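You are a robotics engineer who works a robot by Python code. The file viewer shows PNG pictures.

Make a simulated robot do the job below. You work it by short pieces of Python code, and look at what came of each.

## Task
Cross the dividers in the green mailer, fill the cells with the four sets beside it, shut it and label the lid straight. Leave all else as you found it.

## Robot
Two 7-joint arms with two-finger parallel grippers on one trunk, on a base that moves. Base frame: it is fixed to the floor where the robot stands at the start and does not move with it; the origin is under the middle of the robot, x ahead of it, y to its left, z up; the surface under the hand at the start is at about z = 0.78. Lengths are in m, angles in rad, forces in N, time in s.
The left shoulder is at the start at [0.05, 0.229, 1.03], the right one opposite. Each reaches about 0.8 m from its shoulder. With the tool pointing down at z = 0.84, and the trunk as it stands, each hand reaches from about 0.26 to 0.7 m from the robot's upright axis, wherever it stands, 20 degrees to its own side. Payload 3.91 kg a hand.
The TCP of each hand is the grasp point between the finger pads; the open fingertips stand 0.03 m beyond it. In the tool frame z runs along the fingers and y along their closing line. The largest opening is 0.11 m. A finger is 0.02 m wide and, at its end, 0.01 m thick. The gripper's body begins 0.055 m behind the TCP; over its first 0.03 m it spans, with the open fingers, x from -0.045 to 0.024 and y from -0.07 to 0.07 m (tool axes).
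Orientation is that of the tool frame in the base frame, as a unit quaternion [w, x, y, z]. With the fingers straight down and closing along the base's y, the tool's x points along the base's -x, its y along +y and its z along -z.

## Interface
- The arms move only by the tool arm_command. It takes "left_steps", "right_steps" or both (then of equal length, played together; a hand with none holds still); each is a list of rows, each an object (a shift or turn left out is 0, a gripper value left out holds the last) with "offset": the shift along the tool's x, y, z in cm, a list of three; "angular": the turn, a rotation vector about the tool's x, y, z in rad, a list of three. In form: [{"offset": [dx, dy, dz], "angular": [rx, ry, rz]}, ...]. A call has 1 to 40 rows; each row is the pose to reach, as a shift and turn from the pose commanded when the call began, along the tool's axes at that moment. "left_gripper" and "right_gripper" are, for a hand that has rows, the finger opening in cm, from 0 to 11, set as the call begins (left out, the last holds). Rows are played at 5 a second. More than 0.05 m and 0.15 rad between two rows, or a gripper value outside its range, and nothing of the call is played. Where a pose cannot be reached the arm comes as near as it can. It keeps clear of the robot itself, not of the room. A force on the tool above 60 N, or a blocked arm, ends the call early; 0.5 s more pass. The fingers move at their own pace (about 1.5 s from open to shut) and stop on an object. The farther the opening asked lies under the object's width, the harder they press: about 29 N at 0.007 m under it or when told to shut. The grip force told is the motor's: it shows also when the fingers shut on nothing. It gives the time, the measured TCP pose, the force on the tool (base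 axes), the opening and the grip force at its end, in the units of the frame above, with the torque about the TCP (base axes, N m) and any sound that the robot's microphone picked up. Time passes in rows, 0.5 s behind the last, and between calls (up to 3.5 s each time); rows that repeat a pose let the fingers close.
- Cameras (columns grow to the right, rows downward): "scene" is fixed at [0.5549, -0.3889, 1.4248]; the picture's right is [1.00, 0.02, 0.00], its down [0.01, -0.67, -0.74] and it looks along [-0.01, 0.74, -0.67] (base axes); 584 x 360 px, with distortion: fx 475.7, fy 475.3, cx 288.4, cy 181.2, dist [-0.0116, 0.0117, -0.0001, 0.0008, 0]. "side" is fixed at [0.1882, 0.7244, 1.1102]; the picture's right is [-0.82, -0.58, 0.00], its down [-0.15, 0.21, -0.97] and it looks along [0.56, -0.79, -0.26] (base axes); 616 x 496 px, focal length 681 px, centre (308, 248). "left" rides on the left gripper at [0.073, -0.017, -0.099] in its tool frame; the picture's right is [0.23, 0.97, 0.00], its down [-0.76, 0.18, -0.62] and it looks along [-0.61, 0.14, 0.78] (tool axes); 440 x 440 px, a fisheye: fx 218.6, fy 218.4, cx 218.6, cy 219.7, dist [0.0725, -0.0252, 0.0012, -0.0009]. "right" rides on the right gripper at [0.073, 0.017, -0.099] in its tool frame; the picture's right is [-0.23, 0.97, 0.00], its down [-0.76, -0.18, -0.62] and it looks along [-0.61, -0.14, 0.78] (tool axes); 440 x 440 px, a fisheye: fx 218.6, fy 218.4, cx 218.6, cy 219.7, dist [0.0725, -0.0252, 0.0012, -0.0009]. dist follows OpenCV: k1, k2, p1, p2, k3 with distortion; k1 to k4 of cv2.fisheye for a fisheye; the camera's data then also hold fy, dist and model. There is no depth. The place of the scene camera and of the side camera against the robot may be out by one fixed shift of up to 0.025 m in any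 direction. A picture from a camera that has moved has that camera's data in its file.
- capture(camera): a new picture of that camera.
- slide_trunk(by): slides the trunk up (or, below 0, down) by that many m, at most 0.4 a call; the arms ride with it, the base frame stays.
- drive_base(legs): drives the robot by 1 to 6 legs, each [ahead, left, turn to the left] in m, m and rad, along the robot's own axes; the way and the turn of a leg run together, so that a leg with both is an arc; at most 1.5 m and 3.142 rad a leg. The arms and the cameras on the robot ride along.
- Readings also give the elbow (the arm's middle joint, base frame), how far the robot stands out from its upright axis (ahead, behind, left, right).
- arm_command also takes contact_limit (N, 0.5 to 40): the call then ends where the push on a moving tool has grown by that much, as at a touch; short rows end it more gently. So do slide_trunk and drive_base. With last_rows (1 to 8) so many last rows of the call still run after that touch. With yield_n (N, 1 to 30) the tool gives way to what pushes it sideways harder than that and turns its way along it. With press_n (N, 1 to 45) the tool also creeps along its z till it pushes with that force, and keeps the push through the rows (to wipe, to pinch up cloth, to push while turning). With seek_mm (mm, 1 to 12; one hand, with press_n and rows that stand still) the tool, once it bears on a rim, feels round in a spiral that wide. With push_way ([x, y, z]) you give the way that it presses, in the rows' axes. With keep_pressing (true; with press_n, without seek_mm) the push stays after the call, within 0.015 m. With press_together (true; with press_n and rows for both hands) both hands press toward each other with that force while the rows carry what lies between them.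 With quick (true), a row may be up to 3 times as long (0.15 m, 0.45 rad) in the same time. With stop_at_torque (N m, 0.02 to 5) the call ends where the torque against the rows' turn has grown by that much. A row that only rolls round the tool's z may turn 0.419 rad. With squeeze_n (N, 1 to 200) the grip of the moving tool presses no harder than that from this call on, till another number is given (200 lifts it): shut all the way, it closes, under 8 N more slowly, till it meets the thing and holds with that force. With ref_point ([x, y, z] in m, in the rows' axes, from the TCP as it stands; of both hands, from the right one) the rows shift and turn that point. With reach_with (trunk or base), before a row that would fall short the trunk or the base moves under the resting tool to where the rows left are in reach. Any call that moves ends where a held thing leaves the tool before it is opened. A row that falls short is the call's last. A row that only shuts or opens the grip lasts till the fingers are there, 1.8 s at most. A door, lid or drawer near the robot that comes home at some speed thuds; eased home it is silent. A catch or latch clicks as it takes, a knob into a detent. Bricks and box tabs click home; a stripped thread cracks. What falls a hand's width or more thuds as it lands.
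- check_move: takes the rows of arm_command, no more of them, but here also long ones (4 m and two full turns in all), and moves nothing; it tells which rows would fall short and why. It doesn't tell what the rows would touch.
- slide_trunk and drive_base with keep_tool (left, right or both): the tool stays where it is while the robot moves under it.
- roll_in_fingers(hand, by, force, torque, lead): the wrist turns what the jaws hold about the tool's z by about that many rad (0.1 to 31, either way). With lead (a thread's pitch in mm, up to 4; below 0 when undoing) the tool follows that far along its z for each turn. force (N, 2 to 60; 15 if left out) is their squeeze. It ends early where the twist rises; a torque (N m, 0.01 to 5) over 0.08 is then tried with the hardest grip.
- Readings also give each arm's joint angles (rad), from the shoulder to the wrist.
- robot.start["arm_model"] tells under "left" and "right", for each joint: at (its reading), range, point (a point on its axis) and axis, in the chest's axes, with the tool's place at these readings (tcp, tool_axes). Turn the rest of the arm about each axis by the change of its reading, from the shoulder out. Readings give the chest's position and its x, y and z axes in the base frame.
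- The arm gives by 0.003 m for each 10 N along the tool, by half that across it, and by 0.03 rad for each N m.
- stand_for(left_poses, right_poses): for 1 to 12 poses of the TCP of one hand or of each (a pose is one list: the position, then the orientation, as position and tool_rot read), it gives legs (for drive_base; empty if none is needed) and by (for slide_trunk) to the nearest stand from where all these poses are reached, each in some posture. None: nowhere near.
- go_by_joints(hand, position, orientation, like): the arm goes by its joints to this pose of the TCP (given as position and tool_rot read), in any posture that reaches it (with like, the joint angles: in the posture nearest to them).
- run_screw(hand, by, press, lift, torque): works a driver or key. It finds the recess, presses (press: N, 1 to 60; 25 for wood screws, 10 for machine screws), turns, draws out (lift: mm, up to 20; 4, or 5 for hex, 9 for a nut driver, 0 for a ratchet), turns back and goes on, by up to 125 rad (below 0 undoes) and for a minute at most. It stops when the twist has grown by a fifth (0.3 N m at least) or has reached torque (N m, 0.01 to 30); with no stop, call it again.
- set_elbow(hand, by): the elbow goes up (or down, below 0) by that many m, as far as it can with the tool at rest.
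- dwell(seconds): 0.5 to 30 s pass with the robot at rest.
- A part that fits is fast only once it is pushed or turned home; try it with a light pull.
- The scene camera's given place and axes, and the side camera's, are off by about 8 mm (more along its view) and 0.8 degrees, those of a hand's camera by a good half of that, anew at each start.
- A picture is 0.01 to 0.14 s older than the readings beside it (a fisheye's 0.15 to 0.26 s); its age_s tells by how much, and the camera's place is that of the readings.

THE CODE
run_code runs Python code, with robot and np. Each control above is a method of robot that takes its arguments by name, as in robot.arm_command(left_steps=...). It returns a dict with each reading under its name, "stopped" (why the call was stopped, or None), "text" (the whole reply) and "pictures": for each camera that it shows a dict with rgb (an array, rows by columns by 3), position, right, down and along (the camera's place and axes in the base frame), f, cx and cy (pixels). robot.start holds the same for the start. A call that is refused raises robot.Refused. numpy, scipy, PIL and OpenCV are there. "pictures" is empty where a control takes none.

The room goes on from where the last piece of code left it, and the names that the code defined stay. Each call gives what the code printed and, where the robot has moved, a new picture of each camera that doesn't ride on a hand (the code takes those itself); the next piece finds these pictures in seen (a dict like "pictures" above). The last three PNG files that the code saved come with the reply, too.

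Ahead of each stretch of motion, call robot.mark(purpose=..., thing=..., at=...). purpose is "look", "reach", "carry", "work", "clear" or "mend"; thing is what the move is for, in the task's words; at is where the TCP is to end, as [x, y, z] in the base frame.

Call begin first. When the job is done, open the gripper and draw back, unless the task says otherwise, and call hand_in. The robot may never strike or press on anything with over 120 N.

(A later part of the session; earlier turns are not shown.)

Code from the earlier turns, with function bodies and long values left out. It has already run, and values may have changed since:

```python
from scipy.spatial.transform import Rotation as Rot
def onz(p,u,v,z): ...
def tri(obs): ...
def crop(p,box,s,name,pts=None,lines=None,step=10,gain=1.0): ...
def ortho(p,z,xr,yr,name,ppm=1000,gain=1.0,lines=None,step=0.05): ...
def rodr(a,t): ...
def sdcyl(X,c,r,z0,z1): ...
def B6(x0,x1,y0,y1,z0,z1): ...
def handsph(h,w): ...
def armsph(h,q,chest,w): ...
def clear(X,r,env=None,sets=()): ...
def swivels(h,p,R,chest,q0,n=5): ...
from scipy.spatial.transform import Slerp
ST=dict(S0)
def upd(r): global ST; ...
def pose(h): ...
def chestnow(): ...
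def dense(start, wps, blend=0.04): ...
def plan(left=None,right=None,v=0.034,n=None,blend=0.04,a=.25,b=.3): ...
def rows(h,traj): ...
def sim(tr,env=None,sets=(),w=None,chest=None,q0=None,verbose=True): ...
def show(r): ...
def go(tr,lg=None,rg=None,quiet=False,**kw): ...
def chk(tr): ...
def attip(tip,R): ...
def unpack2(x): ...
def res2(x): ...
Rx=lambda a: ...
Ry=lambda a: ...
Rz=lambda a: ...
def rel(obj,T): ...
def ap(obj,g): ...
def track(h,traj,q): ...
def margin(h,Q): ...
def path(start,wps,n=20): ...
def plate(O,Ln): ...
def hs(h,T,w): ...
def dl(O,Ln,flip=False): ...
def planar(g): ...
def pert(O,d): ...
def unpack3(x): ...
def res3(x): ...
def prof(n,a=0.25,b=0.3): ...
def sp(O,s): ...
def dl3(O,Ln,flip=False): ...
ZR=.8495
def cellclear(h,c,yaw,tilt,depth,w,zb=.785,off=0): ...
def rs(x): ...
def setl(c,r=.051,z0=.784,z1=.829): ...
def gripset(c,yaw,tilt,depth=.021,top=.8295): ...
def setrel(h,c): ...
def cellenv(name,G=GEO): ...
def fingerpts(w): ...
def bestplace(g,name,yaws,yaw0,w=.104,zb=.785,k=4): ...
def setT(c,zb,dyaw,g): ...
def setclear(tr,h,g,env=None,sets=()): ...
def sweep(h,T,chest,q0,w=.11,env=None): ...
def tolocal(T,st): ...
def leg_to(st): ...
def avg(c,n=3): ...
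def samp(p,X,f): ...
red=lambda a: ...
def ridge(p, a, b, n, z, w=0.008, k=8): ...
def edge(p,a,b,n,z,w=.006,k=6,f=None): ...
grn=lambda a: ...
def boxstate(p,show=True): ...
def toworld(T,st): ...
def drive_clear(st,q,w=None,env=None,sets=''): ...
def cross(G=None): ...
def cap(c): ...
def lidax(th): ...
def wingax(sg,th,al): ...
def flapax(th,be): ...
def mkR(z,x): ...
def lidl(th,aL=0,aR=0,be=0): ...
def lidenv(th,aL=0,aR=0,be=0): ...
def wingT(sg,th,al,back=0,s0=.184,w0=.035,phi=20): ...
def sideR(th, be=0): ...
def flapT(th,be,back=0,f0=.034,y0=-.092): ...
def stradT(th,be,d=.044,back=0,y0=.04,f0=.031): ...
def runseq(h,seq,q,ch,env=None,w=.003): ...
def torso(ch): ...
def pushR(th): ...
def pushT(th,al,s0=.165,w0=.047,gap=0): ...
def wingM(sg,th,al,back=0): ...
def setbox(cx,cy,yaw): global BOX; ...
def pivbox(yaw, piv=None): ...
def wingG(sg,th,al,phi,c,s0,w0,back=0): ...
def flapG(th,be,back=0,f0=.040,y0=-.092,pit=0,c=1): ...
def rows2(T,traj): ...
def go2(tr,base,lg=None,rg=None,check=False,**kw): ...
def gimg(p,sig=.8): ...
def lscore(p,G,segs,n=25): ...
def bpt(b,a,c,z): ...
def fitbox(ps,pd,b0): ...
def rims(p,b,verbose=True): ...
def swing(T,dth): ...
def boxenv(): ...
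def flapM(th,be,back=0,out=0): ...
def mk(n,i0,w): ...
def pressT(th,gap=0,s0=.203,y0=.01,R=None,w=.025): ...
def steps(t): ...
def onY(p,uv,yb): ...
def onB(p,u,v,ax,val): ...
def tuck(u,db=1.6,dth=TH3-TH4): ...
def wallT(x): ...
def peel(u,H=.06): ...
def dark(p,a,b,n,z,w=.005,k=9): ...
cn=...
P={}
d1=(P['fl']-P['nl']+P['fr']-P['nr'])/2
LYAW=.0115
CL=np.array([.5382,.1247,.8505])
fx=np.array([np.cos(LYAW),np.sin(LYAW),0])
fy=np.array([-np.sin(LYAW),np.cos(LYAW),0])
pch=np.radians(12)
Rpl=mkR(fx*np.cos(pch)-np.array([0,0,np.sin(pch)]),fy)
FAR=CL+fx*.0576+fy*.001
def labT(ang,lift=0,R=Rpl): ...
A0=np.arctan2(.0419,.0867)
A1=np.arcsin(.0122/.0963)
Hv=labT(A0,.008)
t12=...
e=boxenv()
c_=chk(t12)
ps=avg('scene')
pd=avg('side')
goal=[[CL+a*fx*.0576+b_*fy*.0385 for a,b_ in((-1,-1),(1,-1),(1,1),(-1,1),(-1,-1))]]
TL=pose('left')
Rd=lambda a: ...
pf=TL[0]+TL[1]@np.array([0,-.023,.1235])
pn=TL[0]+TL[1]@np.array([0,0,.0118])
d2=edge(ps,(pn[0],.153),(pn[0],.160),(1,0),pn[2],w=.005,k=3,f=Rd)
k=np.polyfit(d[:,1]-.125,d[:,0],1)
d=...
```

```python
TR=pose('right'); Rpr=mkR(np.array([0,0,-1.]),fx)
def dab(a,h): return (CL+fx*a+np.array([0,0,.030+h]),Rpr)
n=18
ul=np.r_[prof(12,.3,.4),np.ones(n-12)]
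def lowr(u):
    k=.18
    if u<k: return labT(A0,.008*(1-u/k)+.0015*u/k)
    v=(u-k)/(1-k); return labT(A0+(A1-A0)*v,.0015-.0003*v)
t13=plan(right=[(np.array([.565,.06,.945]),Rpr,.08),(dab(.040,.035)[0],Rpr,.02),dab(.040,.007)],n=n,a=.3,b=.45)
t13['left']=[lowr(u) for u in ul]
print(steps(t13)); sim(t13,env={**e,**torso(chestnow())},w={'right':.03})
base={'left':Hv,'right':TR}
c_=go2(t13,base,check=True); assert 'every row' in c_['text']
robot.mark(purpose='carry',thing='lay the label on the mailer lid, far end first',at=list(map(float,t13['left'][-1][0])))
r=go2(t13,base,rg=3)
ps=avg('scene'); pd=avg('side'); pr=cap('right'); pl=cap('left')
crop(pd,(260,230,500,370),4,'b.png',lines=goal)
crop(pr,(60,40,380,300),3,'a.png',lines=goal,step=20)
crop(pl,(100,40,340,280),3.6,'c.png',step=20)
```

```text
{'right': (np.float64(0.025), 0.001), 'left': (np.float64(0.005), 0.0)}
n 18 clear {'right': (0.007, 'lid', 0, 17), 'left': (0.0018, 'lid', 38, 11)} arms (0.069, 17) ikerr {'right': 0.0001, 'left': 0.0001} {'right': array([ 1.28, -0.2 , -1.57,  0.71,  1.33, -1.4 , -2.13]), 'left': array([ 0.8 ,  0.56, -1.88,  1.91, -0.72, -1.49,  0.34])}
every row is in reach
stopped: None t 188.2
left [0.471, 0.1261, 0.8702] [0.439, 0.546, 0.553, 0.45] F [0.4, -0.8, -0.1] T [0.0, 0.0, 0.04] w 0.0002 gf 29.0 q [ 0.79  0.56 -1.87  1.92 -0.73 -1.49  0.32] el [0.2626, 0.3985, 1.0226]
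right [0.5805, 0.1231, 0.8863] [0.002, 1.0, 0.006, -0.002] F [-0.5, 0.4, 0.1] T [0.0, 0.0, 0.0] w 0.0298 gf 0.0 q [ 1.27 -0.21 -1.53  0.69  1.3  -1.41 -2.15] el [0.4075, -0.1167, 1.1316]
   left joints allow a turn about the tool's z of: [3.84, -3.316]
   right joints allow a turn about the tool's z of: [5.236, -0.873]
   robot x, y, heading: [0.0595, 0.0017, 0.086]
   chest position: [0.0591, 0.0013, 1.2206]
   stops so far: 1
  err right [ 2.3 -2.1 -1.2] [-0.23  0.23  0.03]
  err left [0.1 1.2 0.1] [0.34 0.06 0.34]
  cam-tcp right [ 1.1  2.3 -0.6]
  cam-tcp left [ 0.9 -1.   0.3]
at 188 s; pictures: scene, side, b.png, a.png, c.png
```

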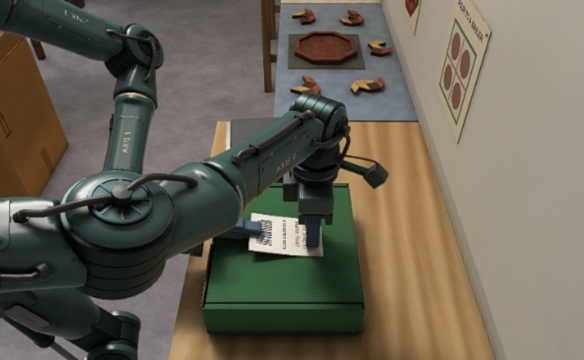

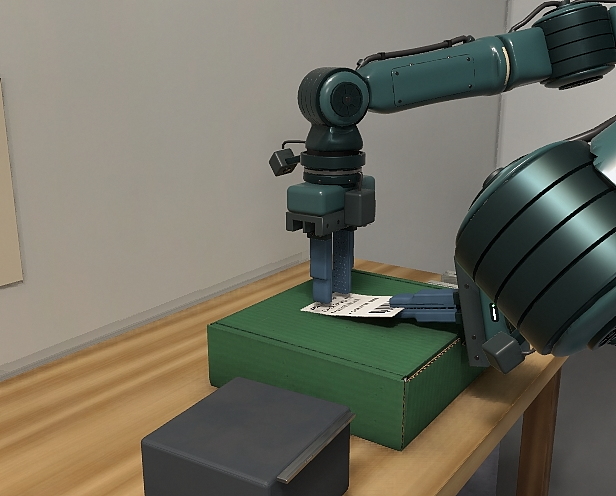

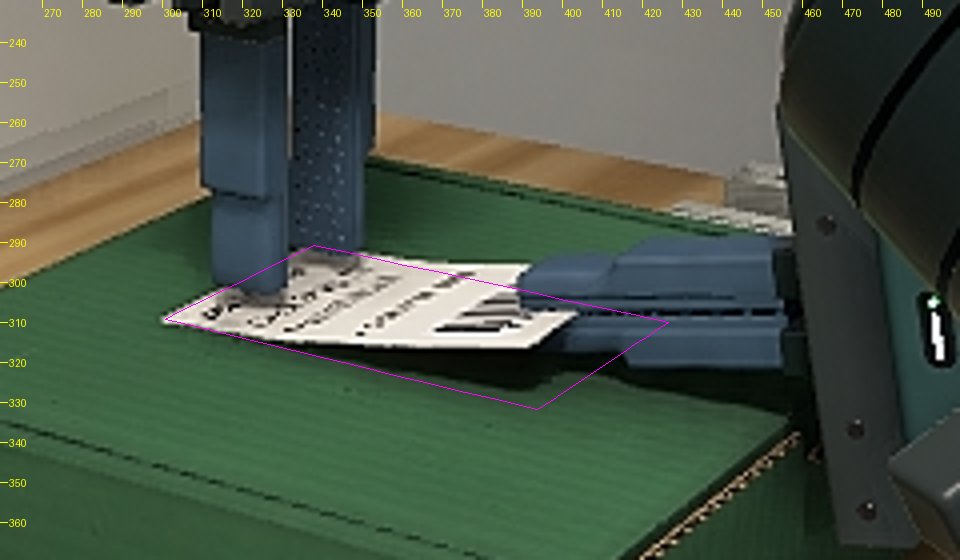

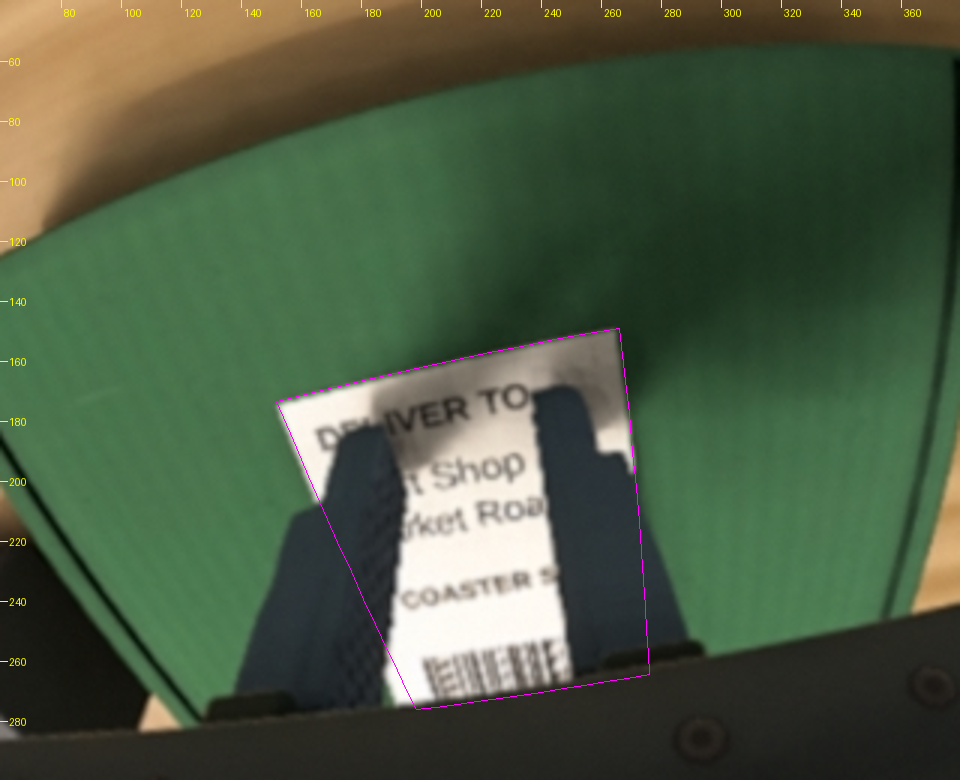

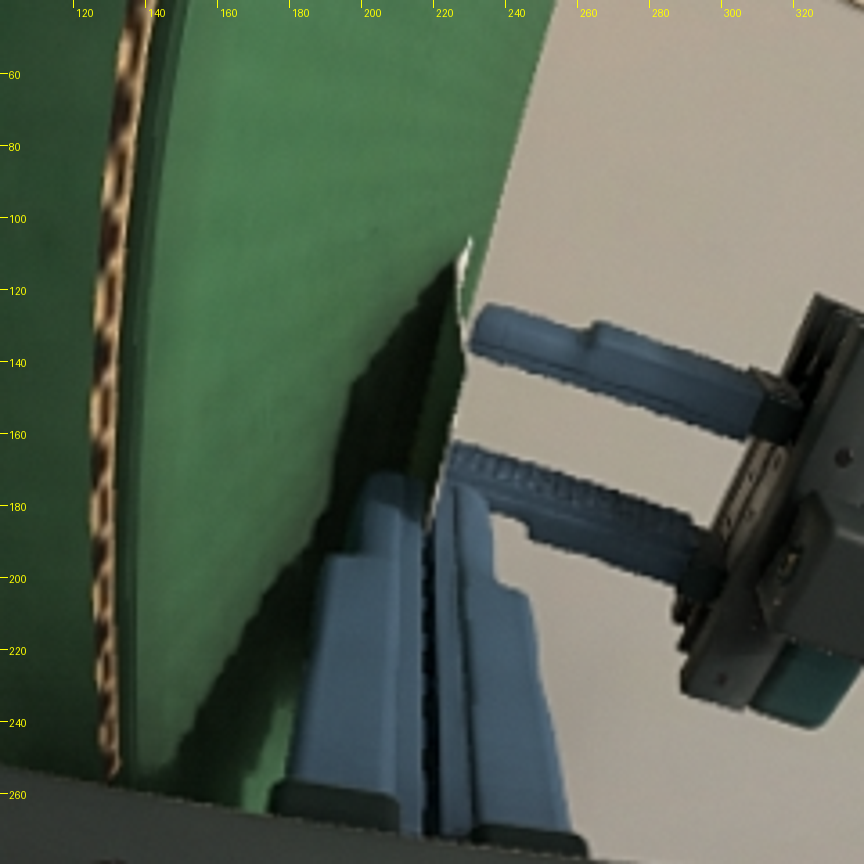

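```python
TR=pose('right')
robot.mark(purpose='work',thing='press the far end of the label onto the lid',at=list(map(float,dab(.040,0)[0])))
r=robot.arm_command(right_steps=[{'offset':[0,0,.3]},{'offset':[0,0,.5]},{'offset':[0,0,.55]},{'offset':[0,0,.55]},{'offset':[0,0,.55]}],press_n=7,keep_pressing=True); upd(r); show(r)
pd=avg('side'); pr=cap('right'); pl=cap('left')
crop(pd,(260,230,520,400),3.8,'b.png',lines=goal)
crop(pl,(100,40,340,280),3.6,'c.png',step=20)
```

```text
stopped: None t 189.3
left [0.4712, 0.1262, 0.8702] [0.441, 0.545, 0.554, 0.449] F [1.7, -0.6, -0.3] T [-0.11, -0.01, 0.0] w 0.0002 gf 29.1 q [ 0.79  0.56 -1.86  1.92 -0.73 -1.49  0.33] el [0.2626, 0.3985, 1.0226]
right [0.5797, 0.1239, 0.88] [0.001, 1.0, 0.005, -0.001] F [-1.6, -1.5, 8.0] T [0.06, -0.03, 0.01] w 0.0298 gf 0.1 q [ 1.25 -0.22 -1.53  0.66  1.3  -1.4  -2.16] el [0.4046, -0.1093, 1.1305]
   right joints allow a turn about the tool's z of: [5.236, -0.873]
   robot x, y, heading: [0.0595, 0.0017, 0.086]
   chest position: [0.0585, 0.0011, 1.2206]
   stops so far: 1
  cam-tcp right [ 1.5  0.6 -0.4]
  cam-tcp left [ 0.8 -1.9  1.3]
at 189 s; pictures: scene, side, b.png, c.png
```

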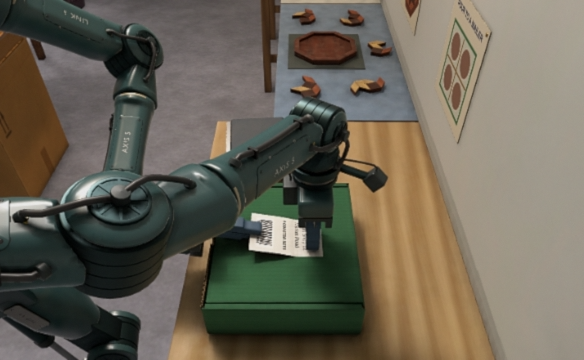

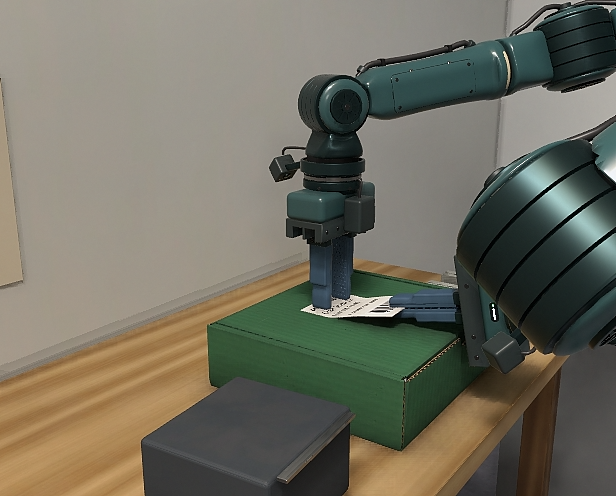

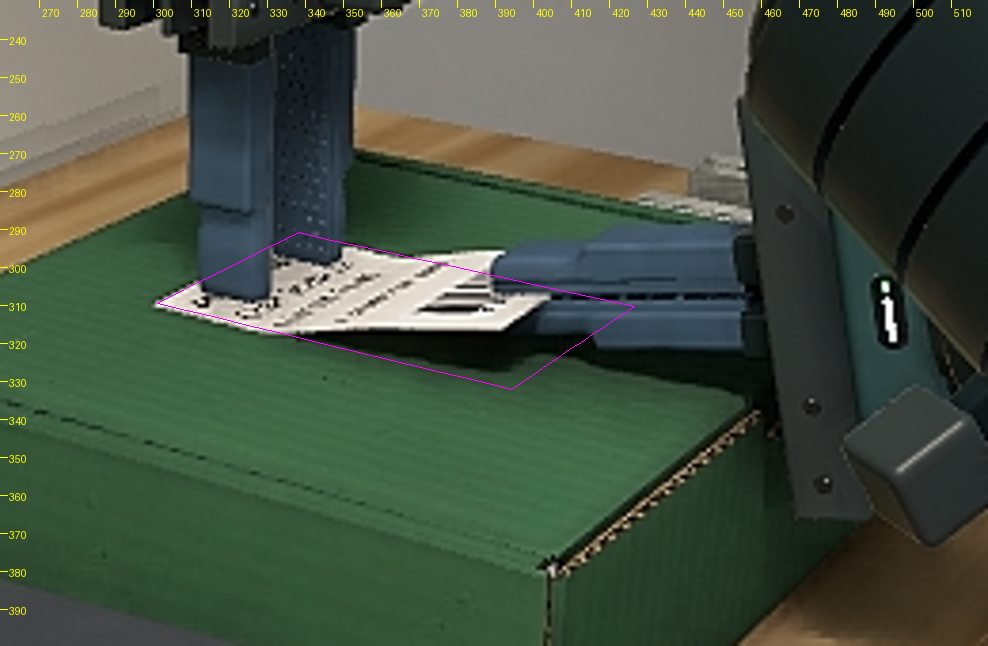

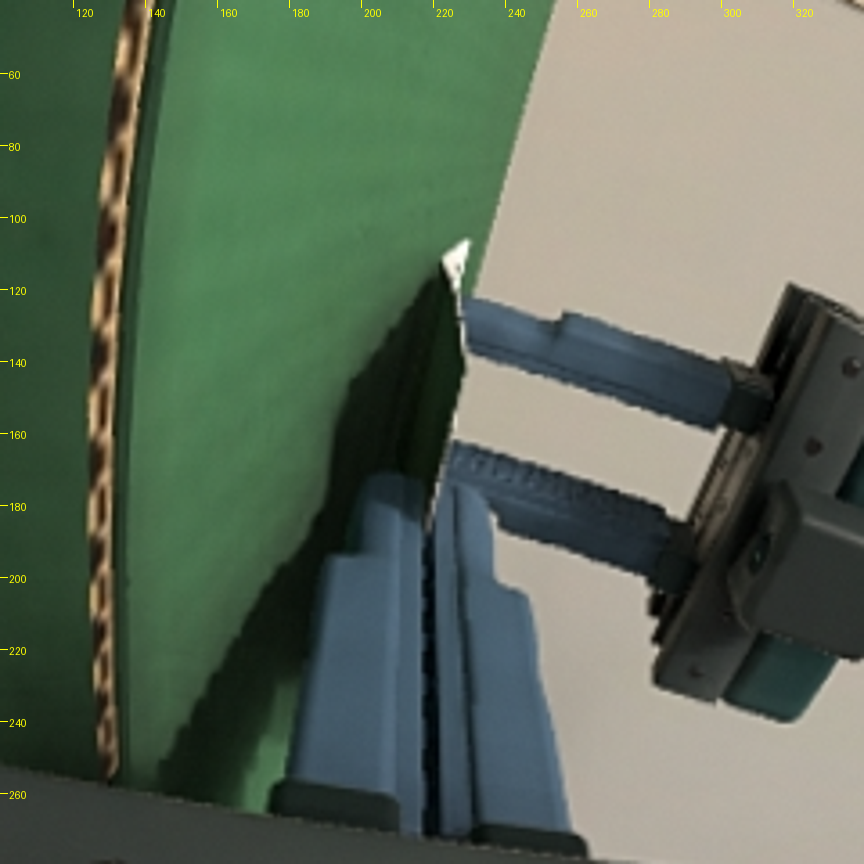

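```python
TL=pose('left')
robot.mark(purpose='clear',thing='label',at=[.36,.24,.93])
r=go({'left':[(TL[0]+[0,0,.0025],TL[1])]},lg=.7)
assert ST['left_gripper_width']>.004
TL=pose('left')
t14=plan(left=[(TL[0]-TL[1][:,2]*.02+[-.035,0,.002],TL[1],.025),(np.array([.375,.25,.925]),TL[1])],v=.025,a=.4,b=.35)
sim(t14,env={**e,**torso(chestnow())}); c_=chk(t14); assert 'every row' in c_['text']
r=go(t14)
ps=avg('scene'); pd=avg('side'); pr=cap('right'); pl=cap('left')
crop(pd,(260,230,520,400),3.8,'b.png',lines=goal)
crop(pr,(60,40,380,300),3,'a.png',lines=goal,step=20)
crop(pl,(0,0,440,440),2,'c.png',step=20)
```

```text
stopped: None t 190.2
left [0.471, 0.1244, 0.8721] [0.441, 0.545, 0.554, 0.449] F [-0.3, 0.6, -0.5] T [0.01, 0.04, -0.02] w 0.006 gf 0.0 q [ 0.79  0.56 -1.86  1.92 -0.72 -1.49  0.32] el [0.263, 0.4, 1.0273]
right [0.5798, 0.1239, 0.88] [0.001, 1.0, 0.005, -0.001] F [-2.4, -1.3, 6.9] T [0.05, 0.02, 0.02] w 0.0298 gf 0.1 q [ 1.25 -0.22 -1.53  0.66  1.3  -1.4  -2.16] el [0.4046, -0.1093, 1.1305]
   left joints allow a turn about the tool's z of: [3.84, -3.316]
   robot x, y, heading: [0.0595, 0.0017, 0.086]
   chest position: [0.0584, 0.0011, 1.2206]
   stops so far: 1
  err left [-0.2 -1.8 -0.6] [0. 0. 0.]
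n 13 clear {'left': (0.0012, 'lid', 38, 0)} arms (0.073, 0) ikerr {'left': 0.0001} {'left': array([ 0.81,  1.1 , -2.05,  2.34, -0.98, -1.46,  0.42])}
every row is in reach
stopped: None t 193.0
left [0.3756, 0.2496, 0.9256] [0.441, 0.545, 0.554, 0.449] F [0.4, -0.2, -0.6] T [0.0, 0.02, -0.01] w 0.006 gf 0.1 q [ 0.82  1.1  -2.06  2.34 -0.98 -1.46  0.42] el [0.1702, 0.5095, 1.1093]
right [0.5797, 0.124, 0.8799] [0.001, 1.0, 0.005, -0.001] F [-1.6, -1.0, 7.1] T [0.02, -0.03, 0.01] w 0.0298 gf 0.1 q [ 1.25 -0.22 -1.53  0.66  1.3  -1.4  -2.16] el [0.4031, -0.1121, 1.1256]
   left joints allow a turn about the tool's z of: [3.491, -2.618]
   robot x, y, heading: [0.0595, 0.0017, 0.086]
   chest position: [0.0585, 0.0011, 1.2202]
   stops so far: 1
  err left [ 0.6 -0.4  0.6] [-0.  0.  0.]
  cam-tcp right [ 1.5  0.5 -0.4]
  cam-tcp left [-0.6  0.4 -1.3]
at 193 s; pictures: scene, side, b.png, a.png, c.png
```

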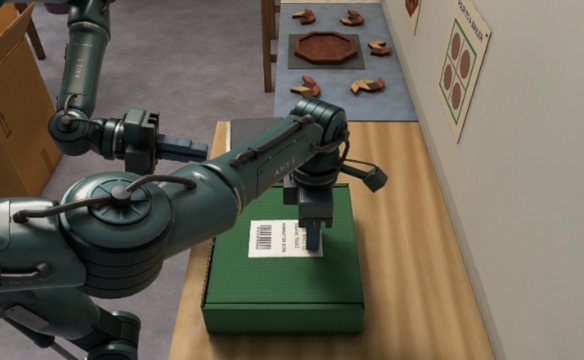

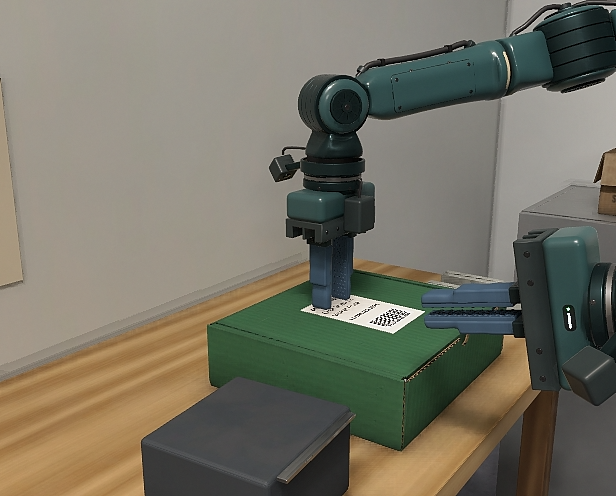

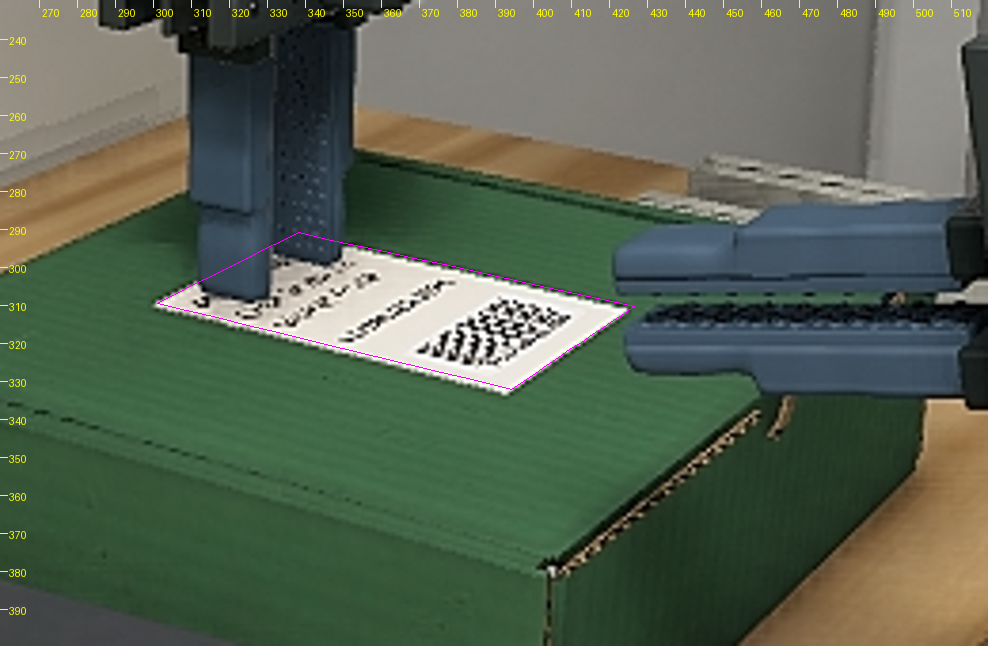

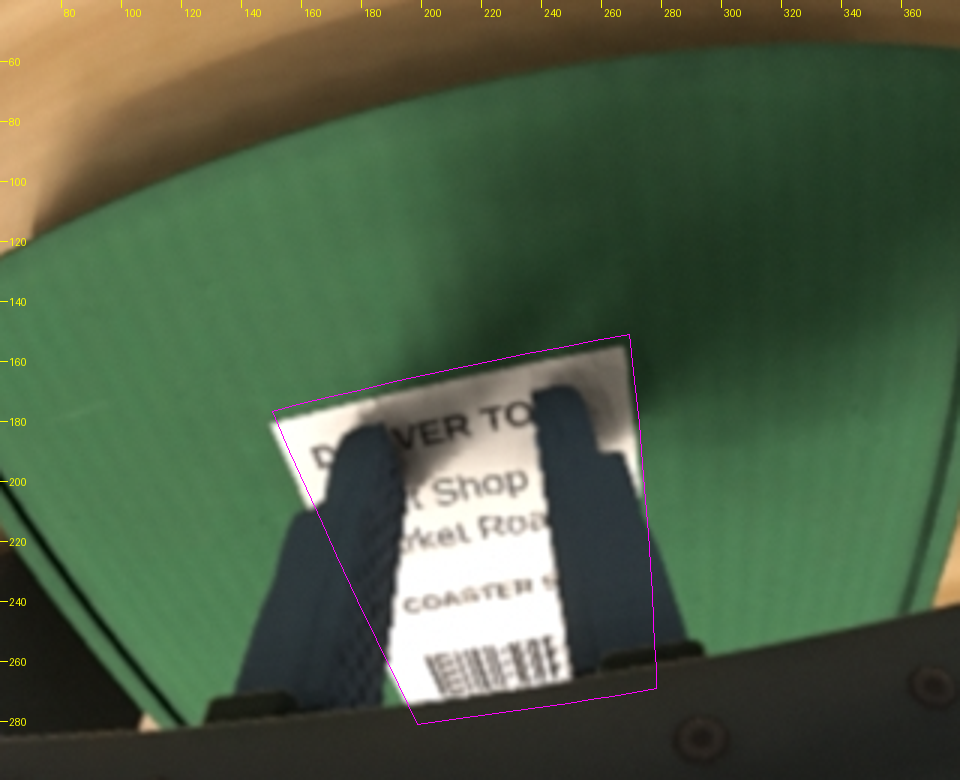

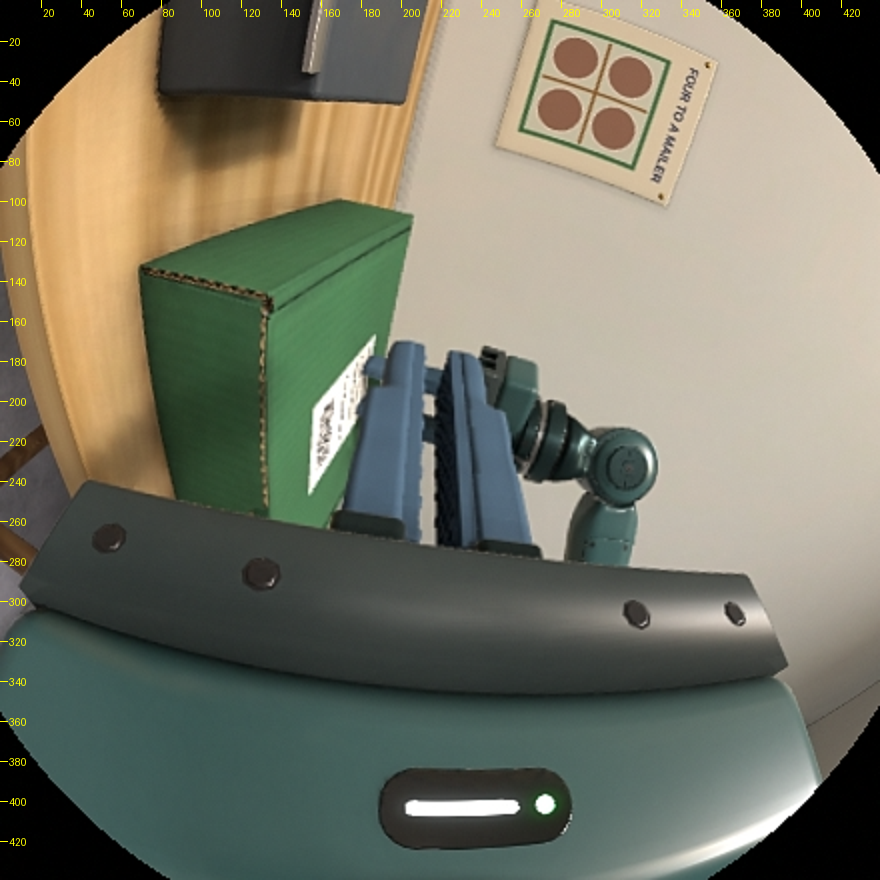

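```python
def hop(a,h1):
    T=pose('right'); E=dab(a,h1); mid=(T[0]+E[0])/2; 
    return plan(right=[(T[0]*.85+E[0]*.15+[0,0,.011],Rpr,.012),(T[0]*.15+E[0]*.85+[0,0,.010],Rpr,.012),E],n=6,a=.3,b=.4)
for a,h1,nm in((0.0,.0015,'middle'),(-.039,.0005,'near end')):
    t=hop(a,h1)
    robot.mark(purpose='work',thing='press the %s of the label onto the lid'%nm,at=list(map(float,dab(a,0)[0])))
    r=go(t,quiet=True); print(pose('right')[0],ST['right_ft_force'])
    r=robot.arm_command(right_steps=[{'offset':[0,0,.2]}]+[{'offset':[0,0,.3]}]*4,press_n=8); upd(r); print(r['stopped'],pose('right')[0],ST['right_ft_force'])
    if r['stopped']: break
ps=avg('scene'); pd=avg('side'); pr=cap('right'); pl=cap('left')
crop(pd,(200,230,520,470),3,'b.png',lines=goal,gain=1.2)
crop(pr,(40,20,400,300),2.7,'a.png',step=20)
```

```text
err right [ 1.6 -0.1 -0.9] [-0.12  0.11 -0.09]
[0.5398 0.1246 0.8811] [0.2, -0.2, -0.3]
None [0.539  0.1246 0.8791] [-0.4, -3.3, 8.0]
  err right [ 1.1  0.3 -3.7] [-0.11 -0.    0.03]
[0.5003 0.1246 0.8773] [1.2, 0.1, 2.9]
None [0.5002 0.1245 0.8771] [1.6, -0.4, 8.0]
  cam-tcp right [-0.3  0.5  0.5]
  cam-tcp left [-0.6  0.4 -1.2]
at 199 s; pictures: scene, side, b.png, a.png
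```

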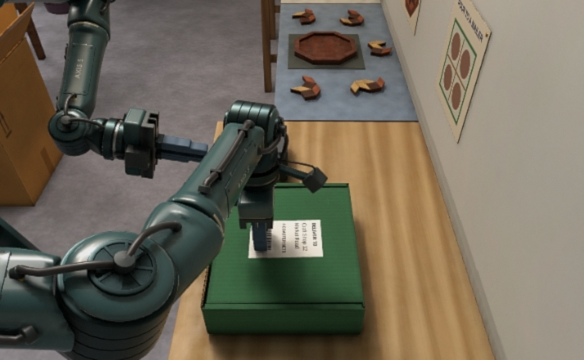

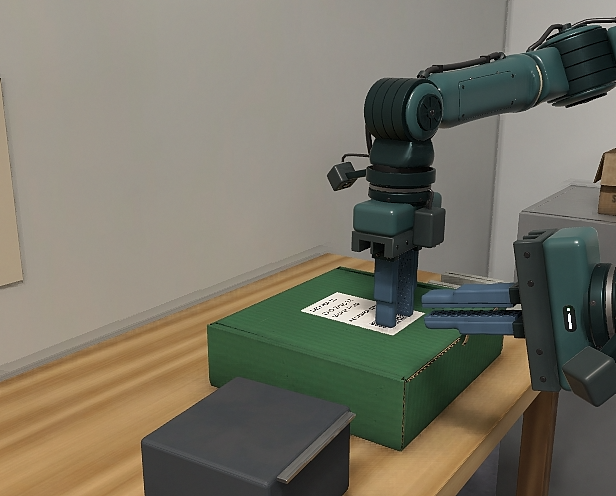

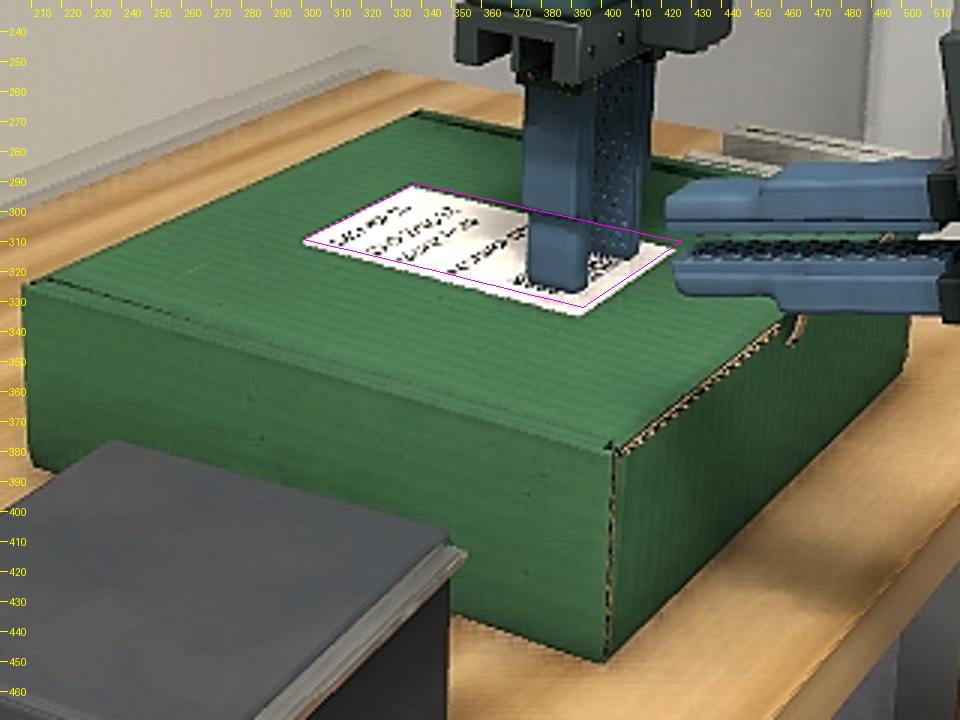

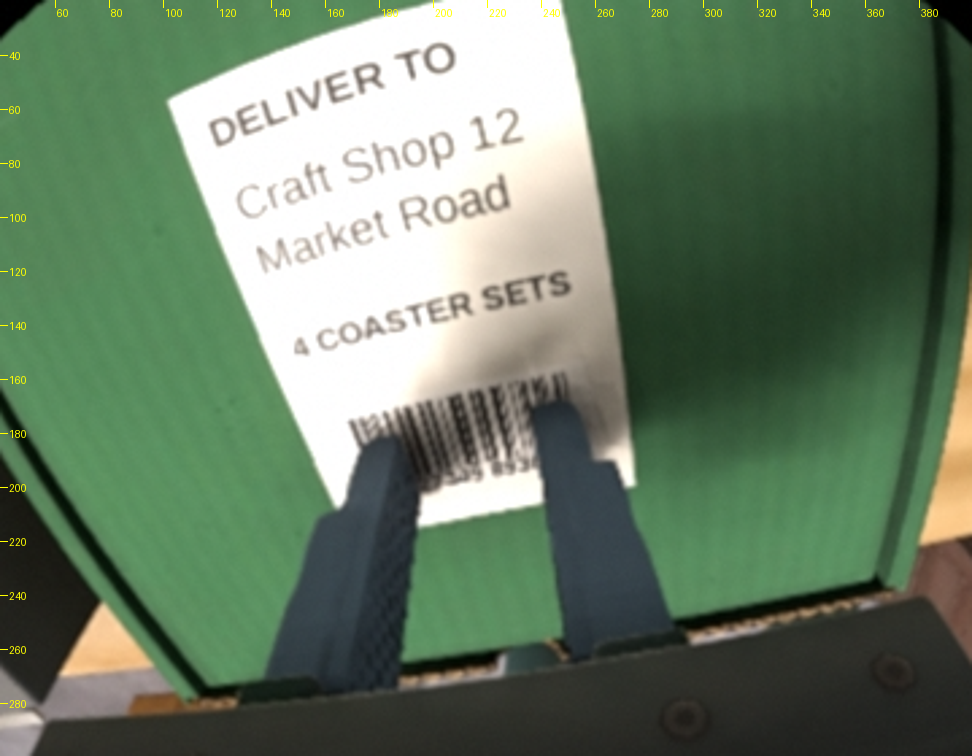

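```python
TR=pose('right'); TL=pose('left')
t15=plan(right=[(TR[0]+[-.004,-.008,.06],TR[1],.045),(np.array([.40,-.13,.99]),TR[1])],left=[(np.array([.365,.335,.96]),TL[1])],v=.03,a=.35,b=.35)
print(steps(t15)); sim(t15,env={**e,**torso(chestnow())},w={'left':.08,'right':.03}); c_=chk(t15); assert 'every row' in c_['text']
robot.mark(purpose='clear',thing='the shut and labelled mailer',at=list(map(float,t15['right'][-1][0])))
r=go(t15,lg=8)
r=None
ps=avg('scene'); pd=avg('side')
ortho(ps,.8485,(.39,.69),(-.04,.29),'a.png',ppm=2800,gain=1.1,step=.05)
crop(pd,(130,220,600,496),2.1,'b.png',gain=1.2)
```

```text
{'left': (np.float64(0.008), 0.0), 'right': (np.float64(0.03), 0.0)}
n 17 clear {'left': (0.0377, 'front', 31, 0), 'right': (-0.0009, 'lid', 31, 0)} arms (0.0918, 0) ikerr {'left': 0.0001, 'right': 0.0001} {'left': array([ 0.91,  1.51, -2.07,  2.4 , -1.1 , -1.15,  0.6 ]), 'right': array([ 1.28,  0.87, -1.41,  2.29,  1.38, -1.64, -1.66])}
every row is in reach
stopped: None t 202.2
left [0.3663, 0.3363, 0.9589] [0.441, 0.545, 0.554, 0.449] F [-0.9, -0.1, -0.1] T [0.02, 0.01, 0.0] w 0.0794 gf 0.1 q [ 0.88  1.52 -2.04  2.4  -1.1  -1.15  0.6 ] el [0.0815, 0.5427, 1.1904]
right [0.3995, -0.1309, 0.9873] [0.001, 1.0, 0.005, -0.001] F [0.0, 0.4, -0.1] T [0.02, -0.01, 0.02] w 0.0295 gf 0.0 q [ 1.26  0.87 -1.41  2.29  1.38 -1.65 -1.67] el [0.3522, -0.4288, 1.1583]
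   left joints allow a turn about the tool's z of: [3.491, -2.269]
   right joints allow a turn about the tool's z of: [4.712, -1.222]
   robot x, y, heading: [0.0595, 0.0017, 0.086]
   chest position: [0.0584, 0.0012, 1.2206]
   stops so far: 1
  err left [ 1.3  1.3 -1.1] [-0.  0.  0.]
  err right [-0.5 -0.9 -2.7] [-0.12  0.34  0.11]
at 202 s; pictures: scene, side, a.png, b.png
```

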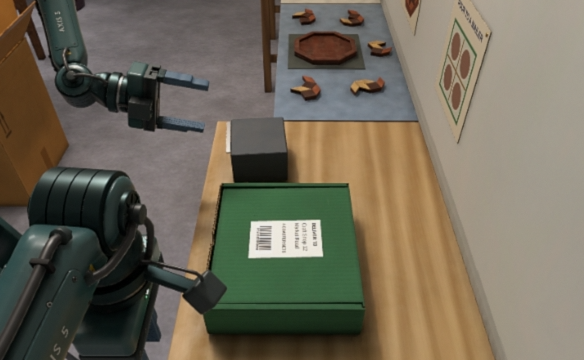

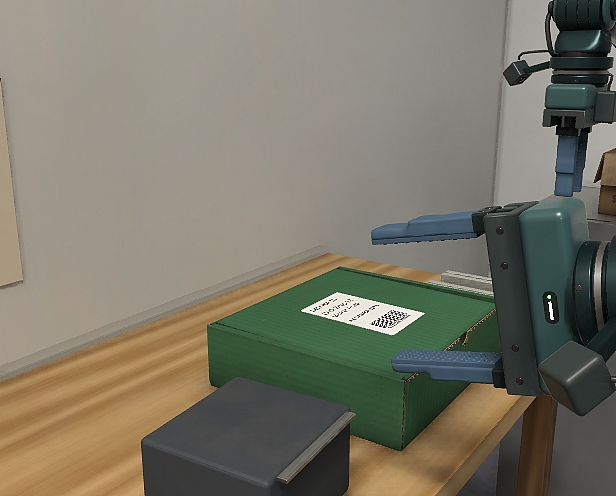

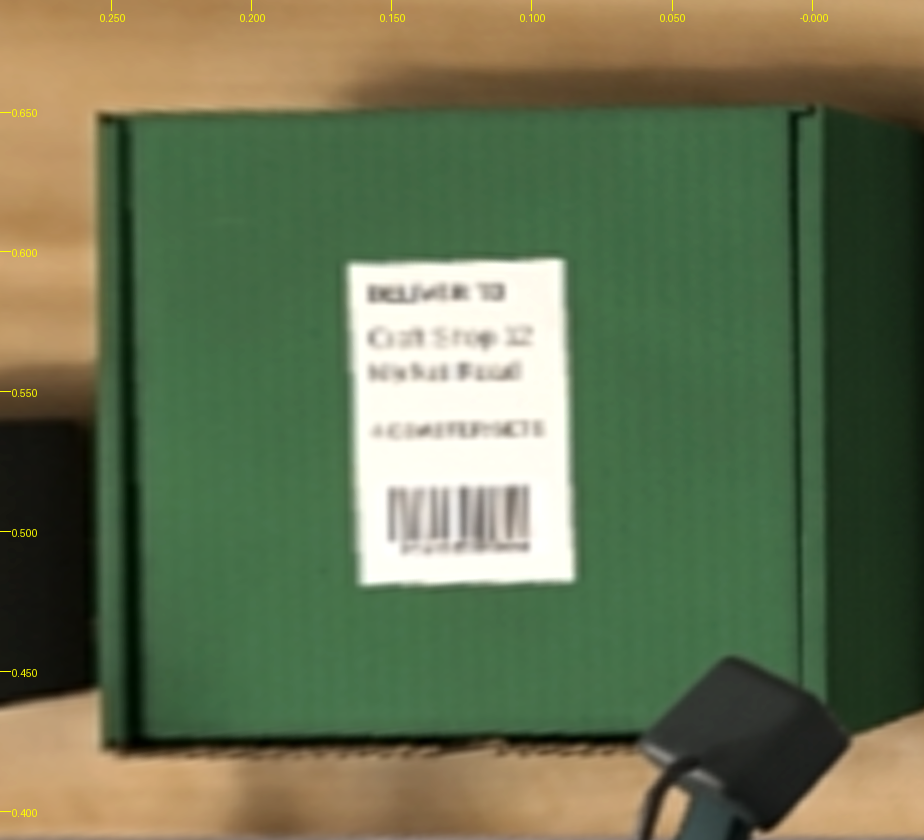

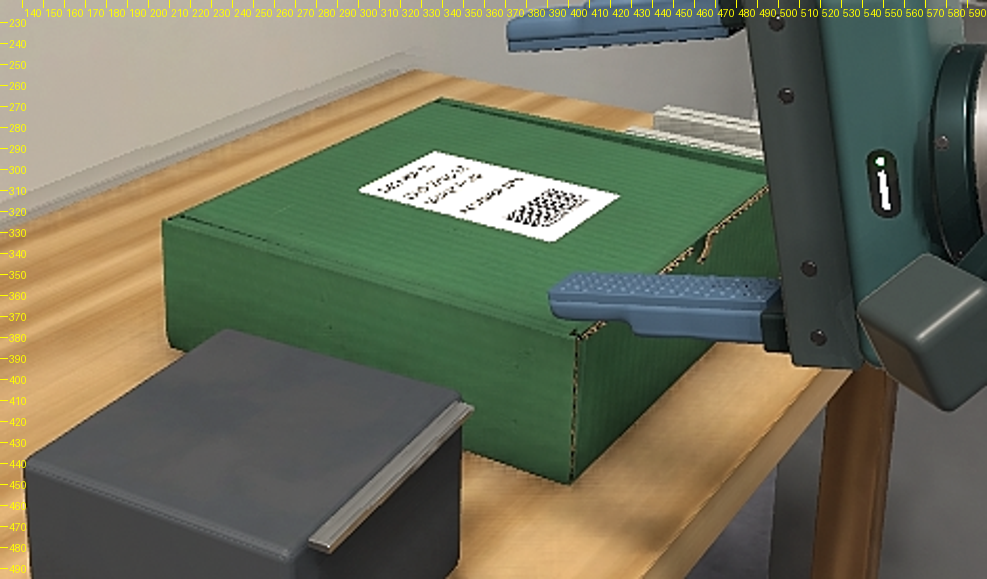

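```python
ps2=avg('scene'); pd2=avg('side'); pr=avg('right')
print('change',np.abs(ps2['rgb'][180:335,205:365].astype(float)-ps['rgb'][180:335,205:365]).mean().round(2),np.abs(pd2['rgb'][265:450,205:420].astype(float)-pd['rgb'][265:450,205:420]).mean().round(2))
z=.8485
fr=edge(ps2,(.5965,.095),(.5955,.158),(1,0),.8495,w=.005,k=9,f=Rd); nr=edge(ps2,(.482,.092),(.481,.155),(1,0),.8475,w=.005,k=9,f=Rd)
print('label short edges yaw deg',[round(float(np.degrees(-np.polyfit(d[:,1],d[:,0],1)[0])),2) for d in(fr,nr)],'centre x',((fr[:,0].mean()+nr[:,0].mean())/2).round(4))
le=edge(ps2,(.49,.162),(.59,.165),(0,1),z,w=.005,k=9,f=Rd); ri=edge(ps2,(.49,.085),(.59,.088),(0,1),z,w=.005,k=9,f=Rd)
print('label long edges (with slope parallax)',[round(float(np.degrees(np.polyfit(d[:,0],d[:,1],1)[0])),2) for d in(le,ri)],'centre y',((le[:,1].mean()+ri[:,1].mean())/2).round(4))
ll=edge(ps2,(.45,.2385),(.63,.2425),(0,1),z,w=.003,k=9,f=lambda a:a[...,1].astype(float)); print('lid left edge',np.degrees(np.polyfit(ll[:,0],ll[:,1],1)[0]).round(2))
rr=edge(ps2,(.653,.02),(.649,.23),(1,0),ZR,w=.005,k=8,f=Rd); print('lid rear edge',np.degrees(-np.polyfit(rr[:,1],rr[:,0],1)[0]).round(2))
crop(pr,(0,0,440,300),2.2,'a.png',step=0,gain=1.1); crop(ps2,(150,0,480,360),2.6,'b.png',step=0,gain=1.2)
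```

```text
cam-tcp right [-0.7  0.3 -0.6]
  cam-tcp right [-0.7  0.3 -0.6]
  cam-tcp right [-0.7  0.3 -0.6]
change 0.49 0.48
label short edges yaw deg [1.25, 0.81] centre x 0.5392
label long edges (with slope parallax) [2.15, 1.9] centre y 0.1253
lid left edge 1.28
lid rear edge 1.07
at 202 s; pictures: a.png, b.png
```

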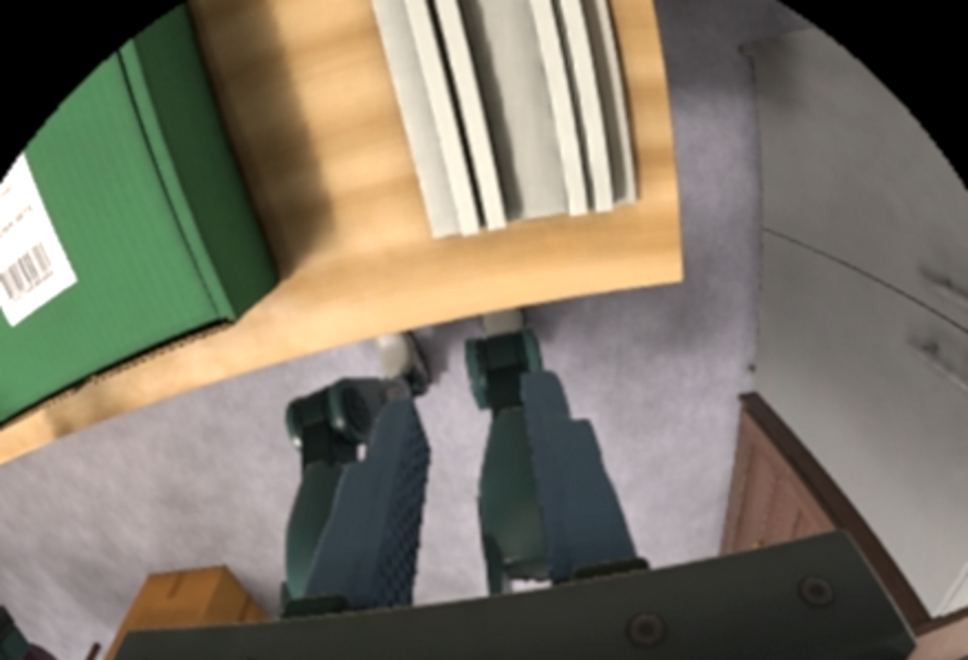

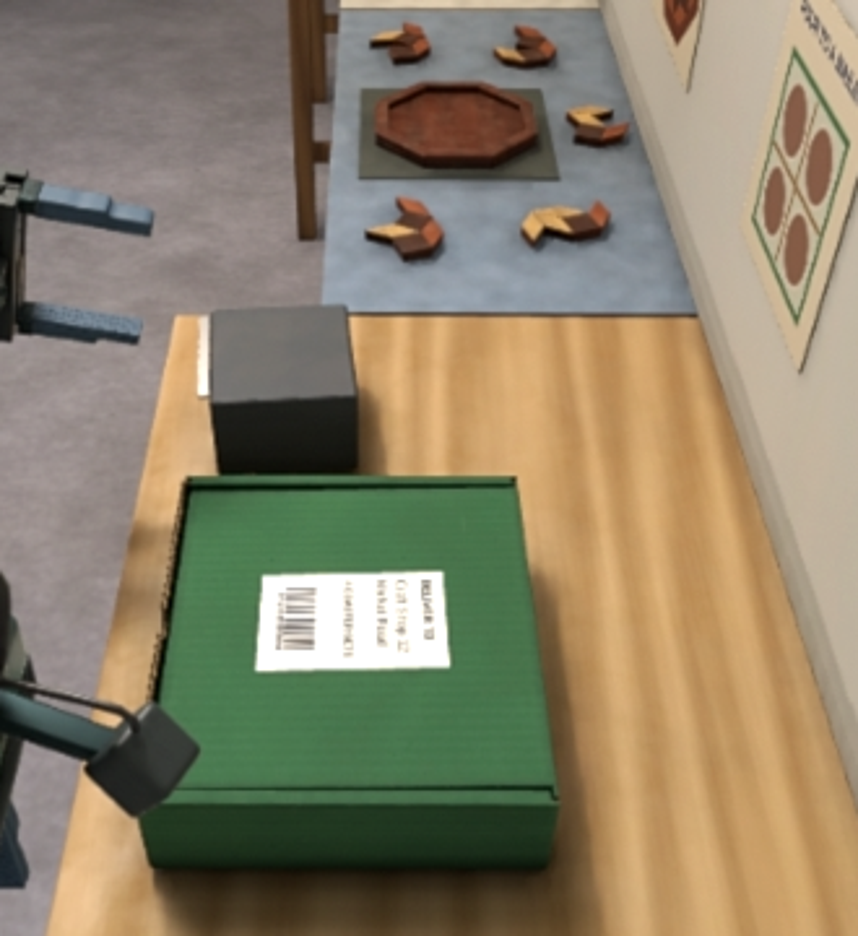

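Request:
hand_in()

```text
Handed in.
```

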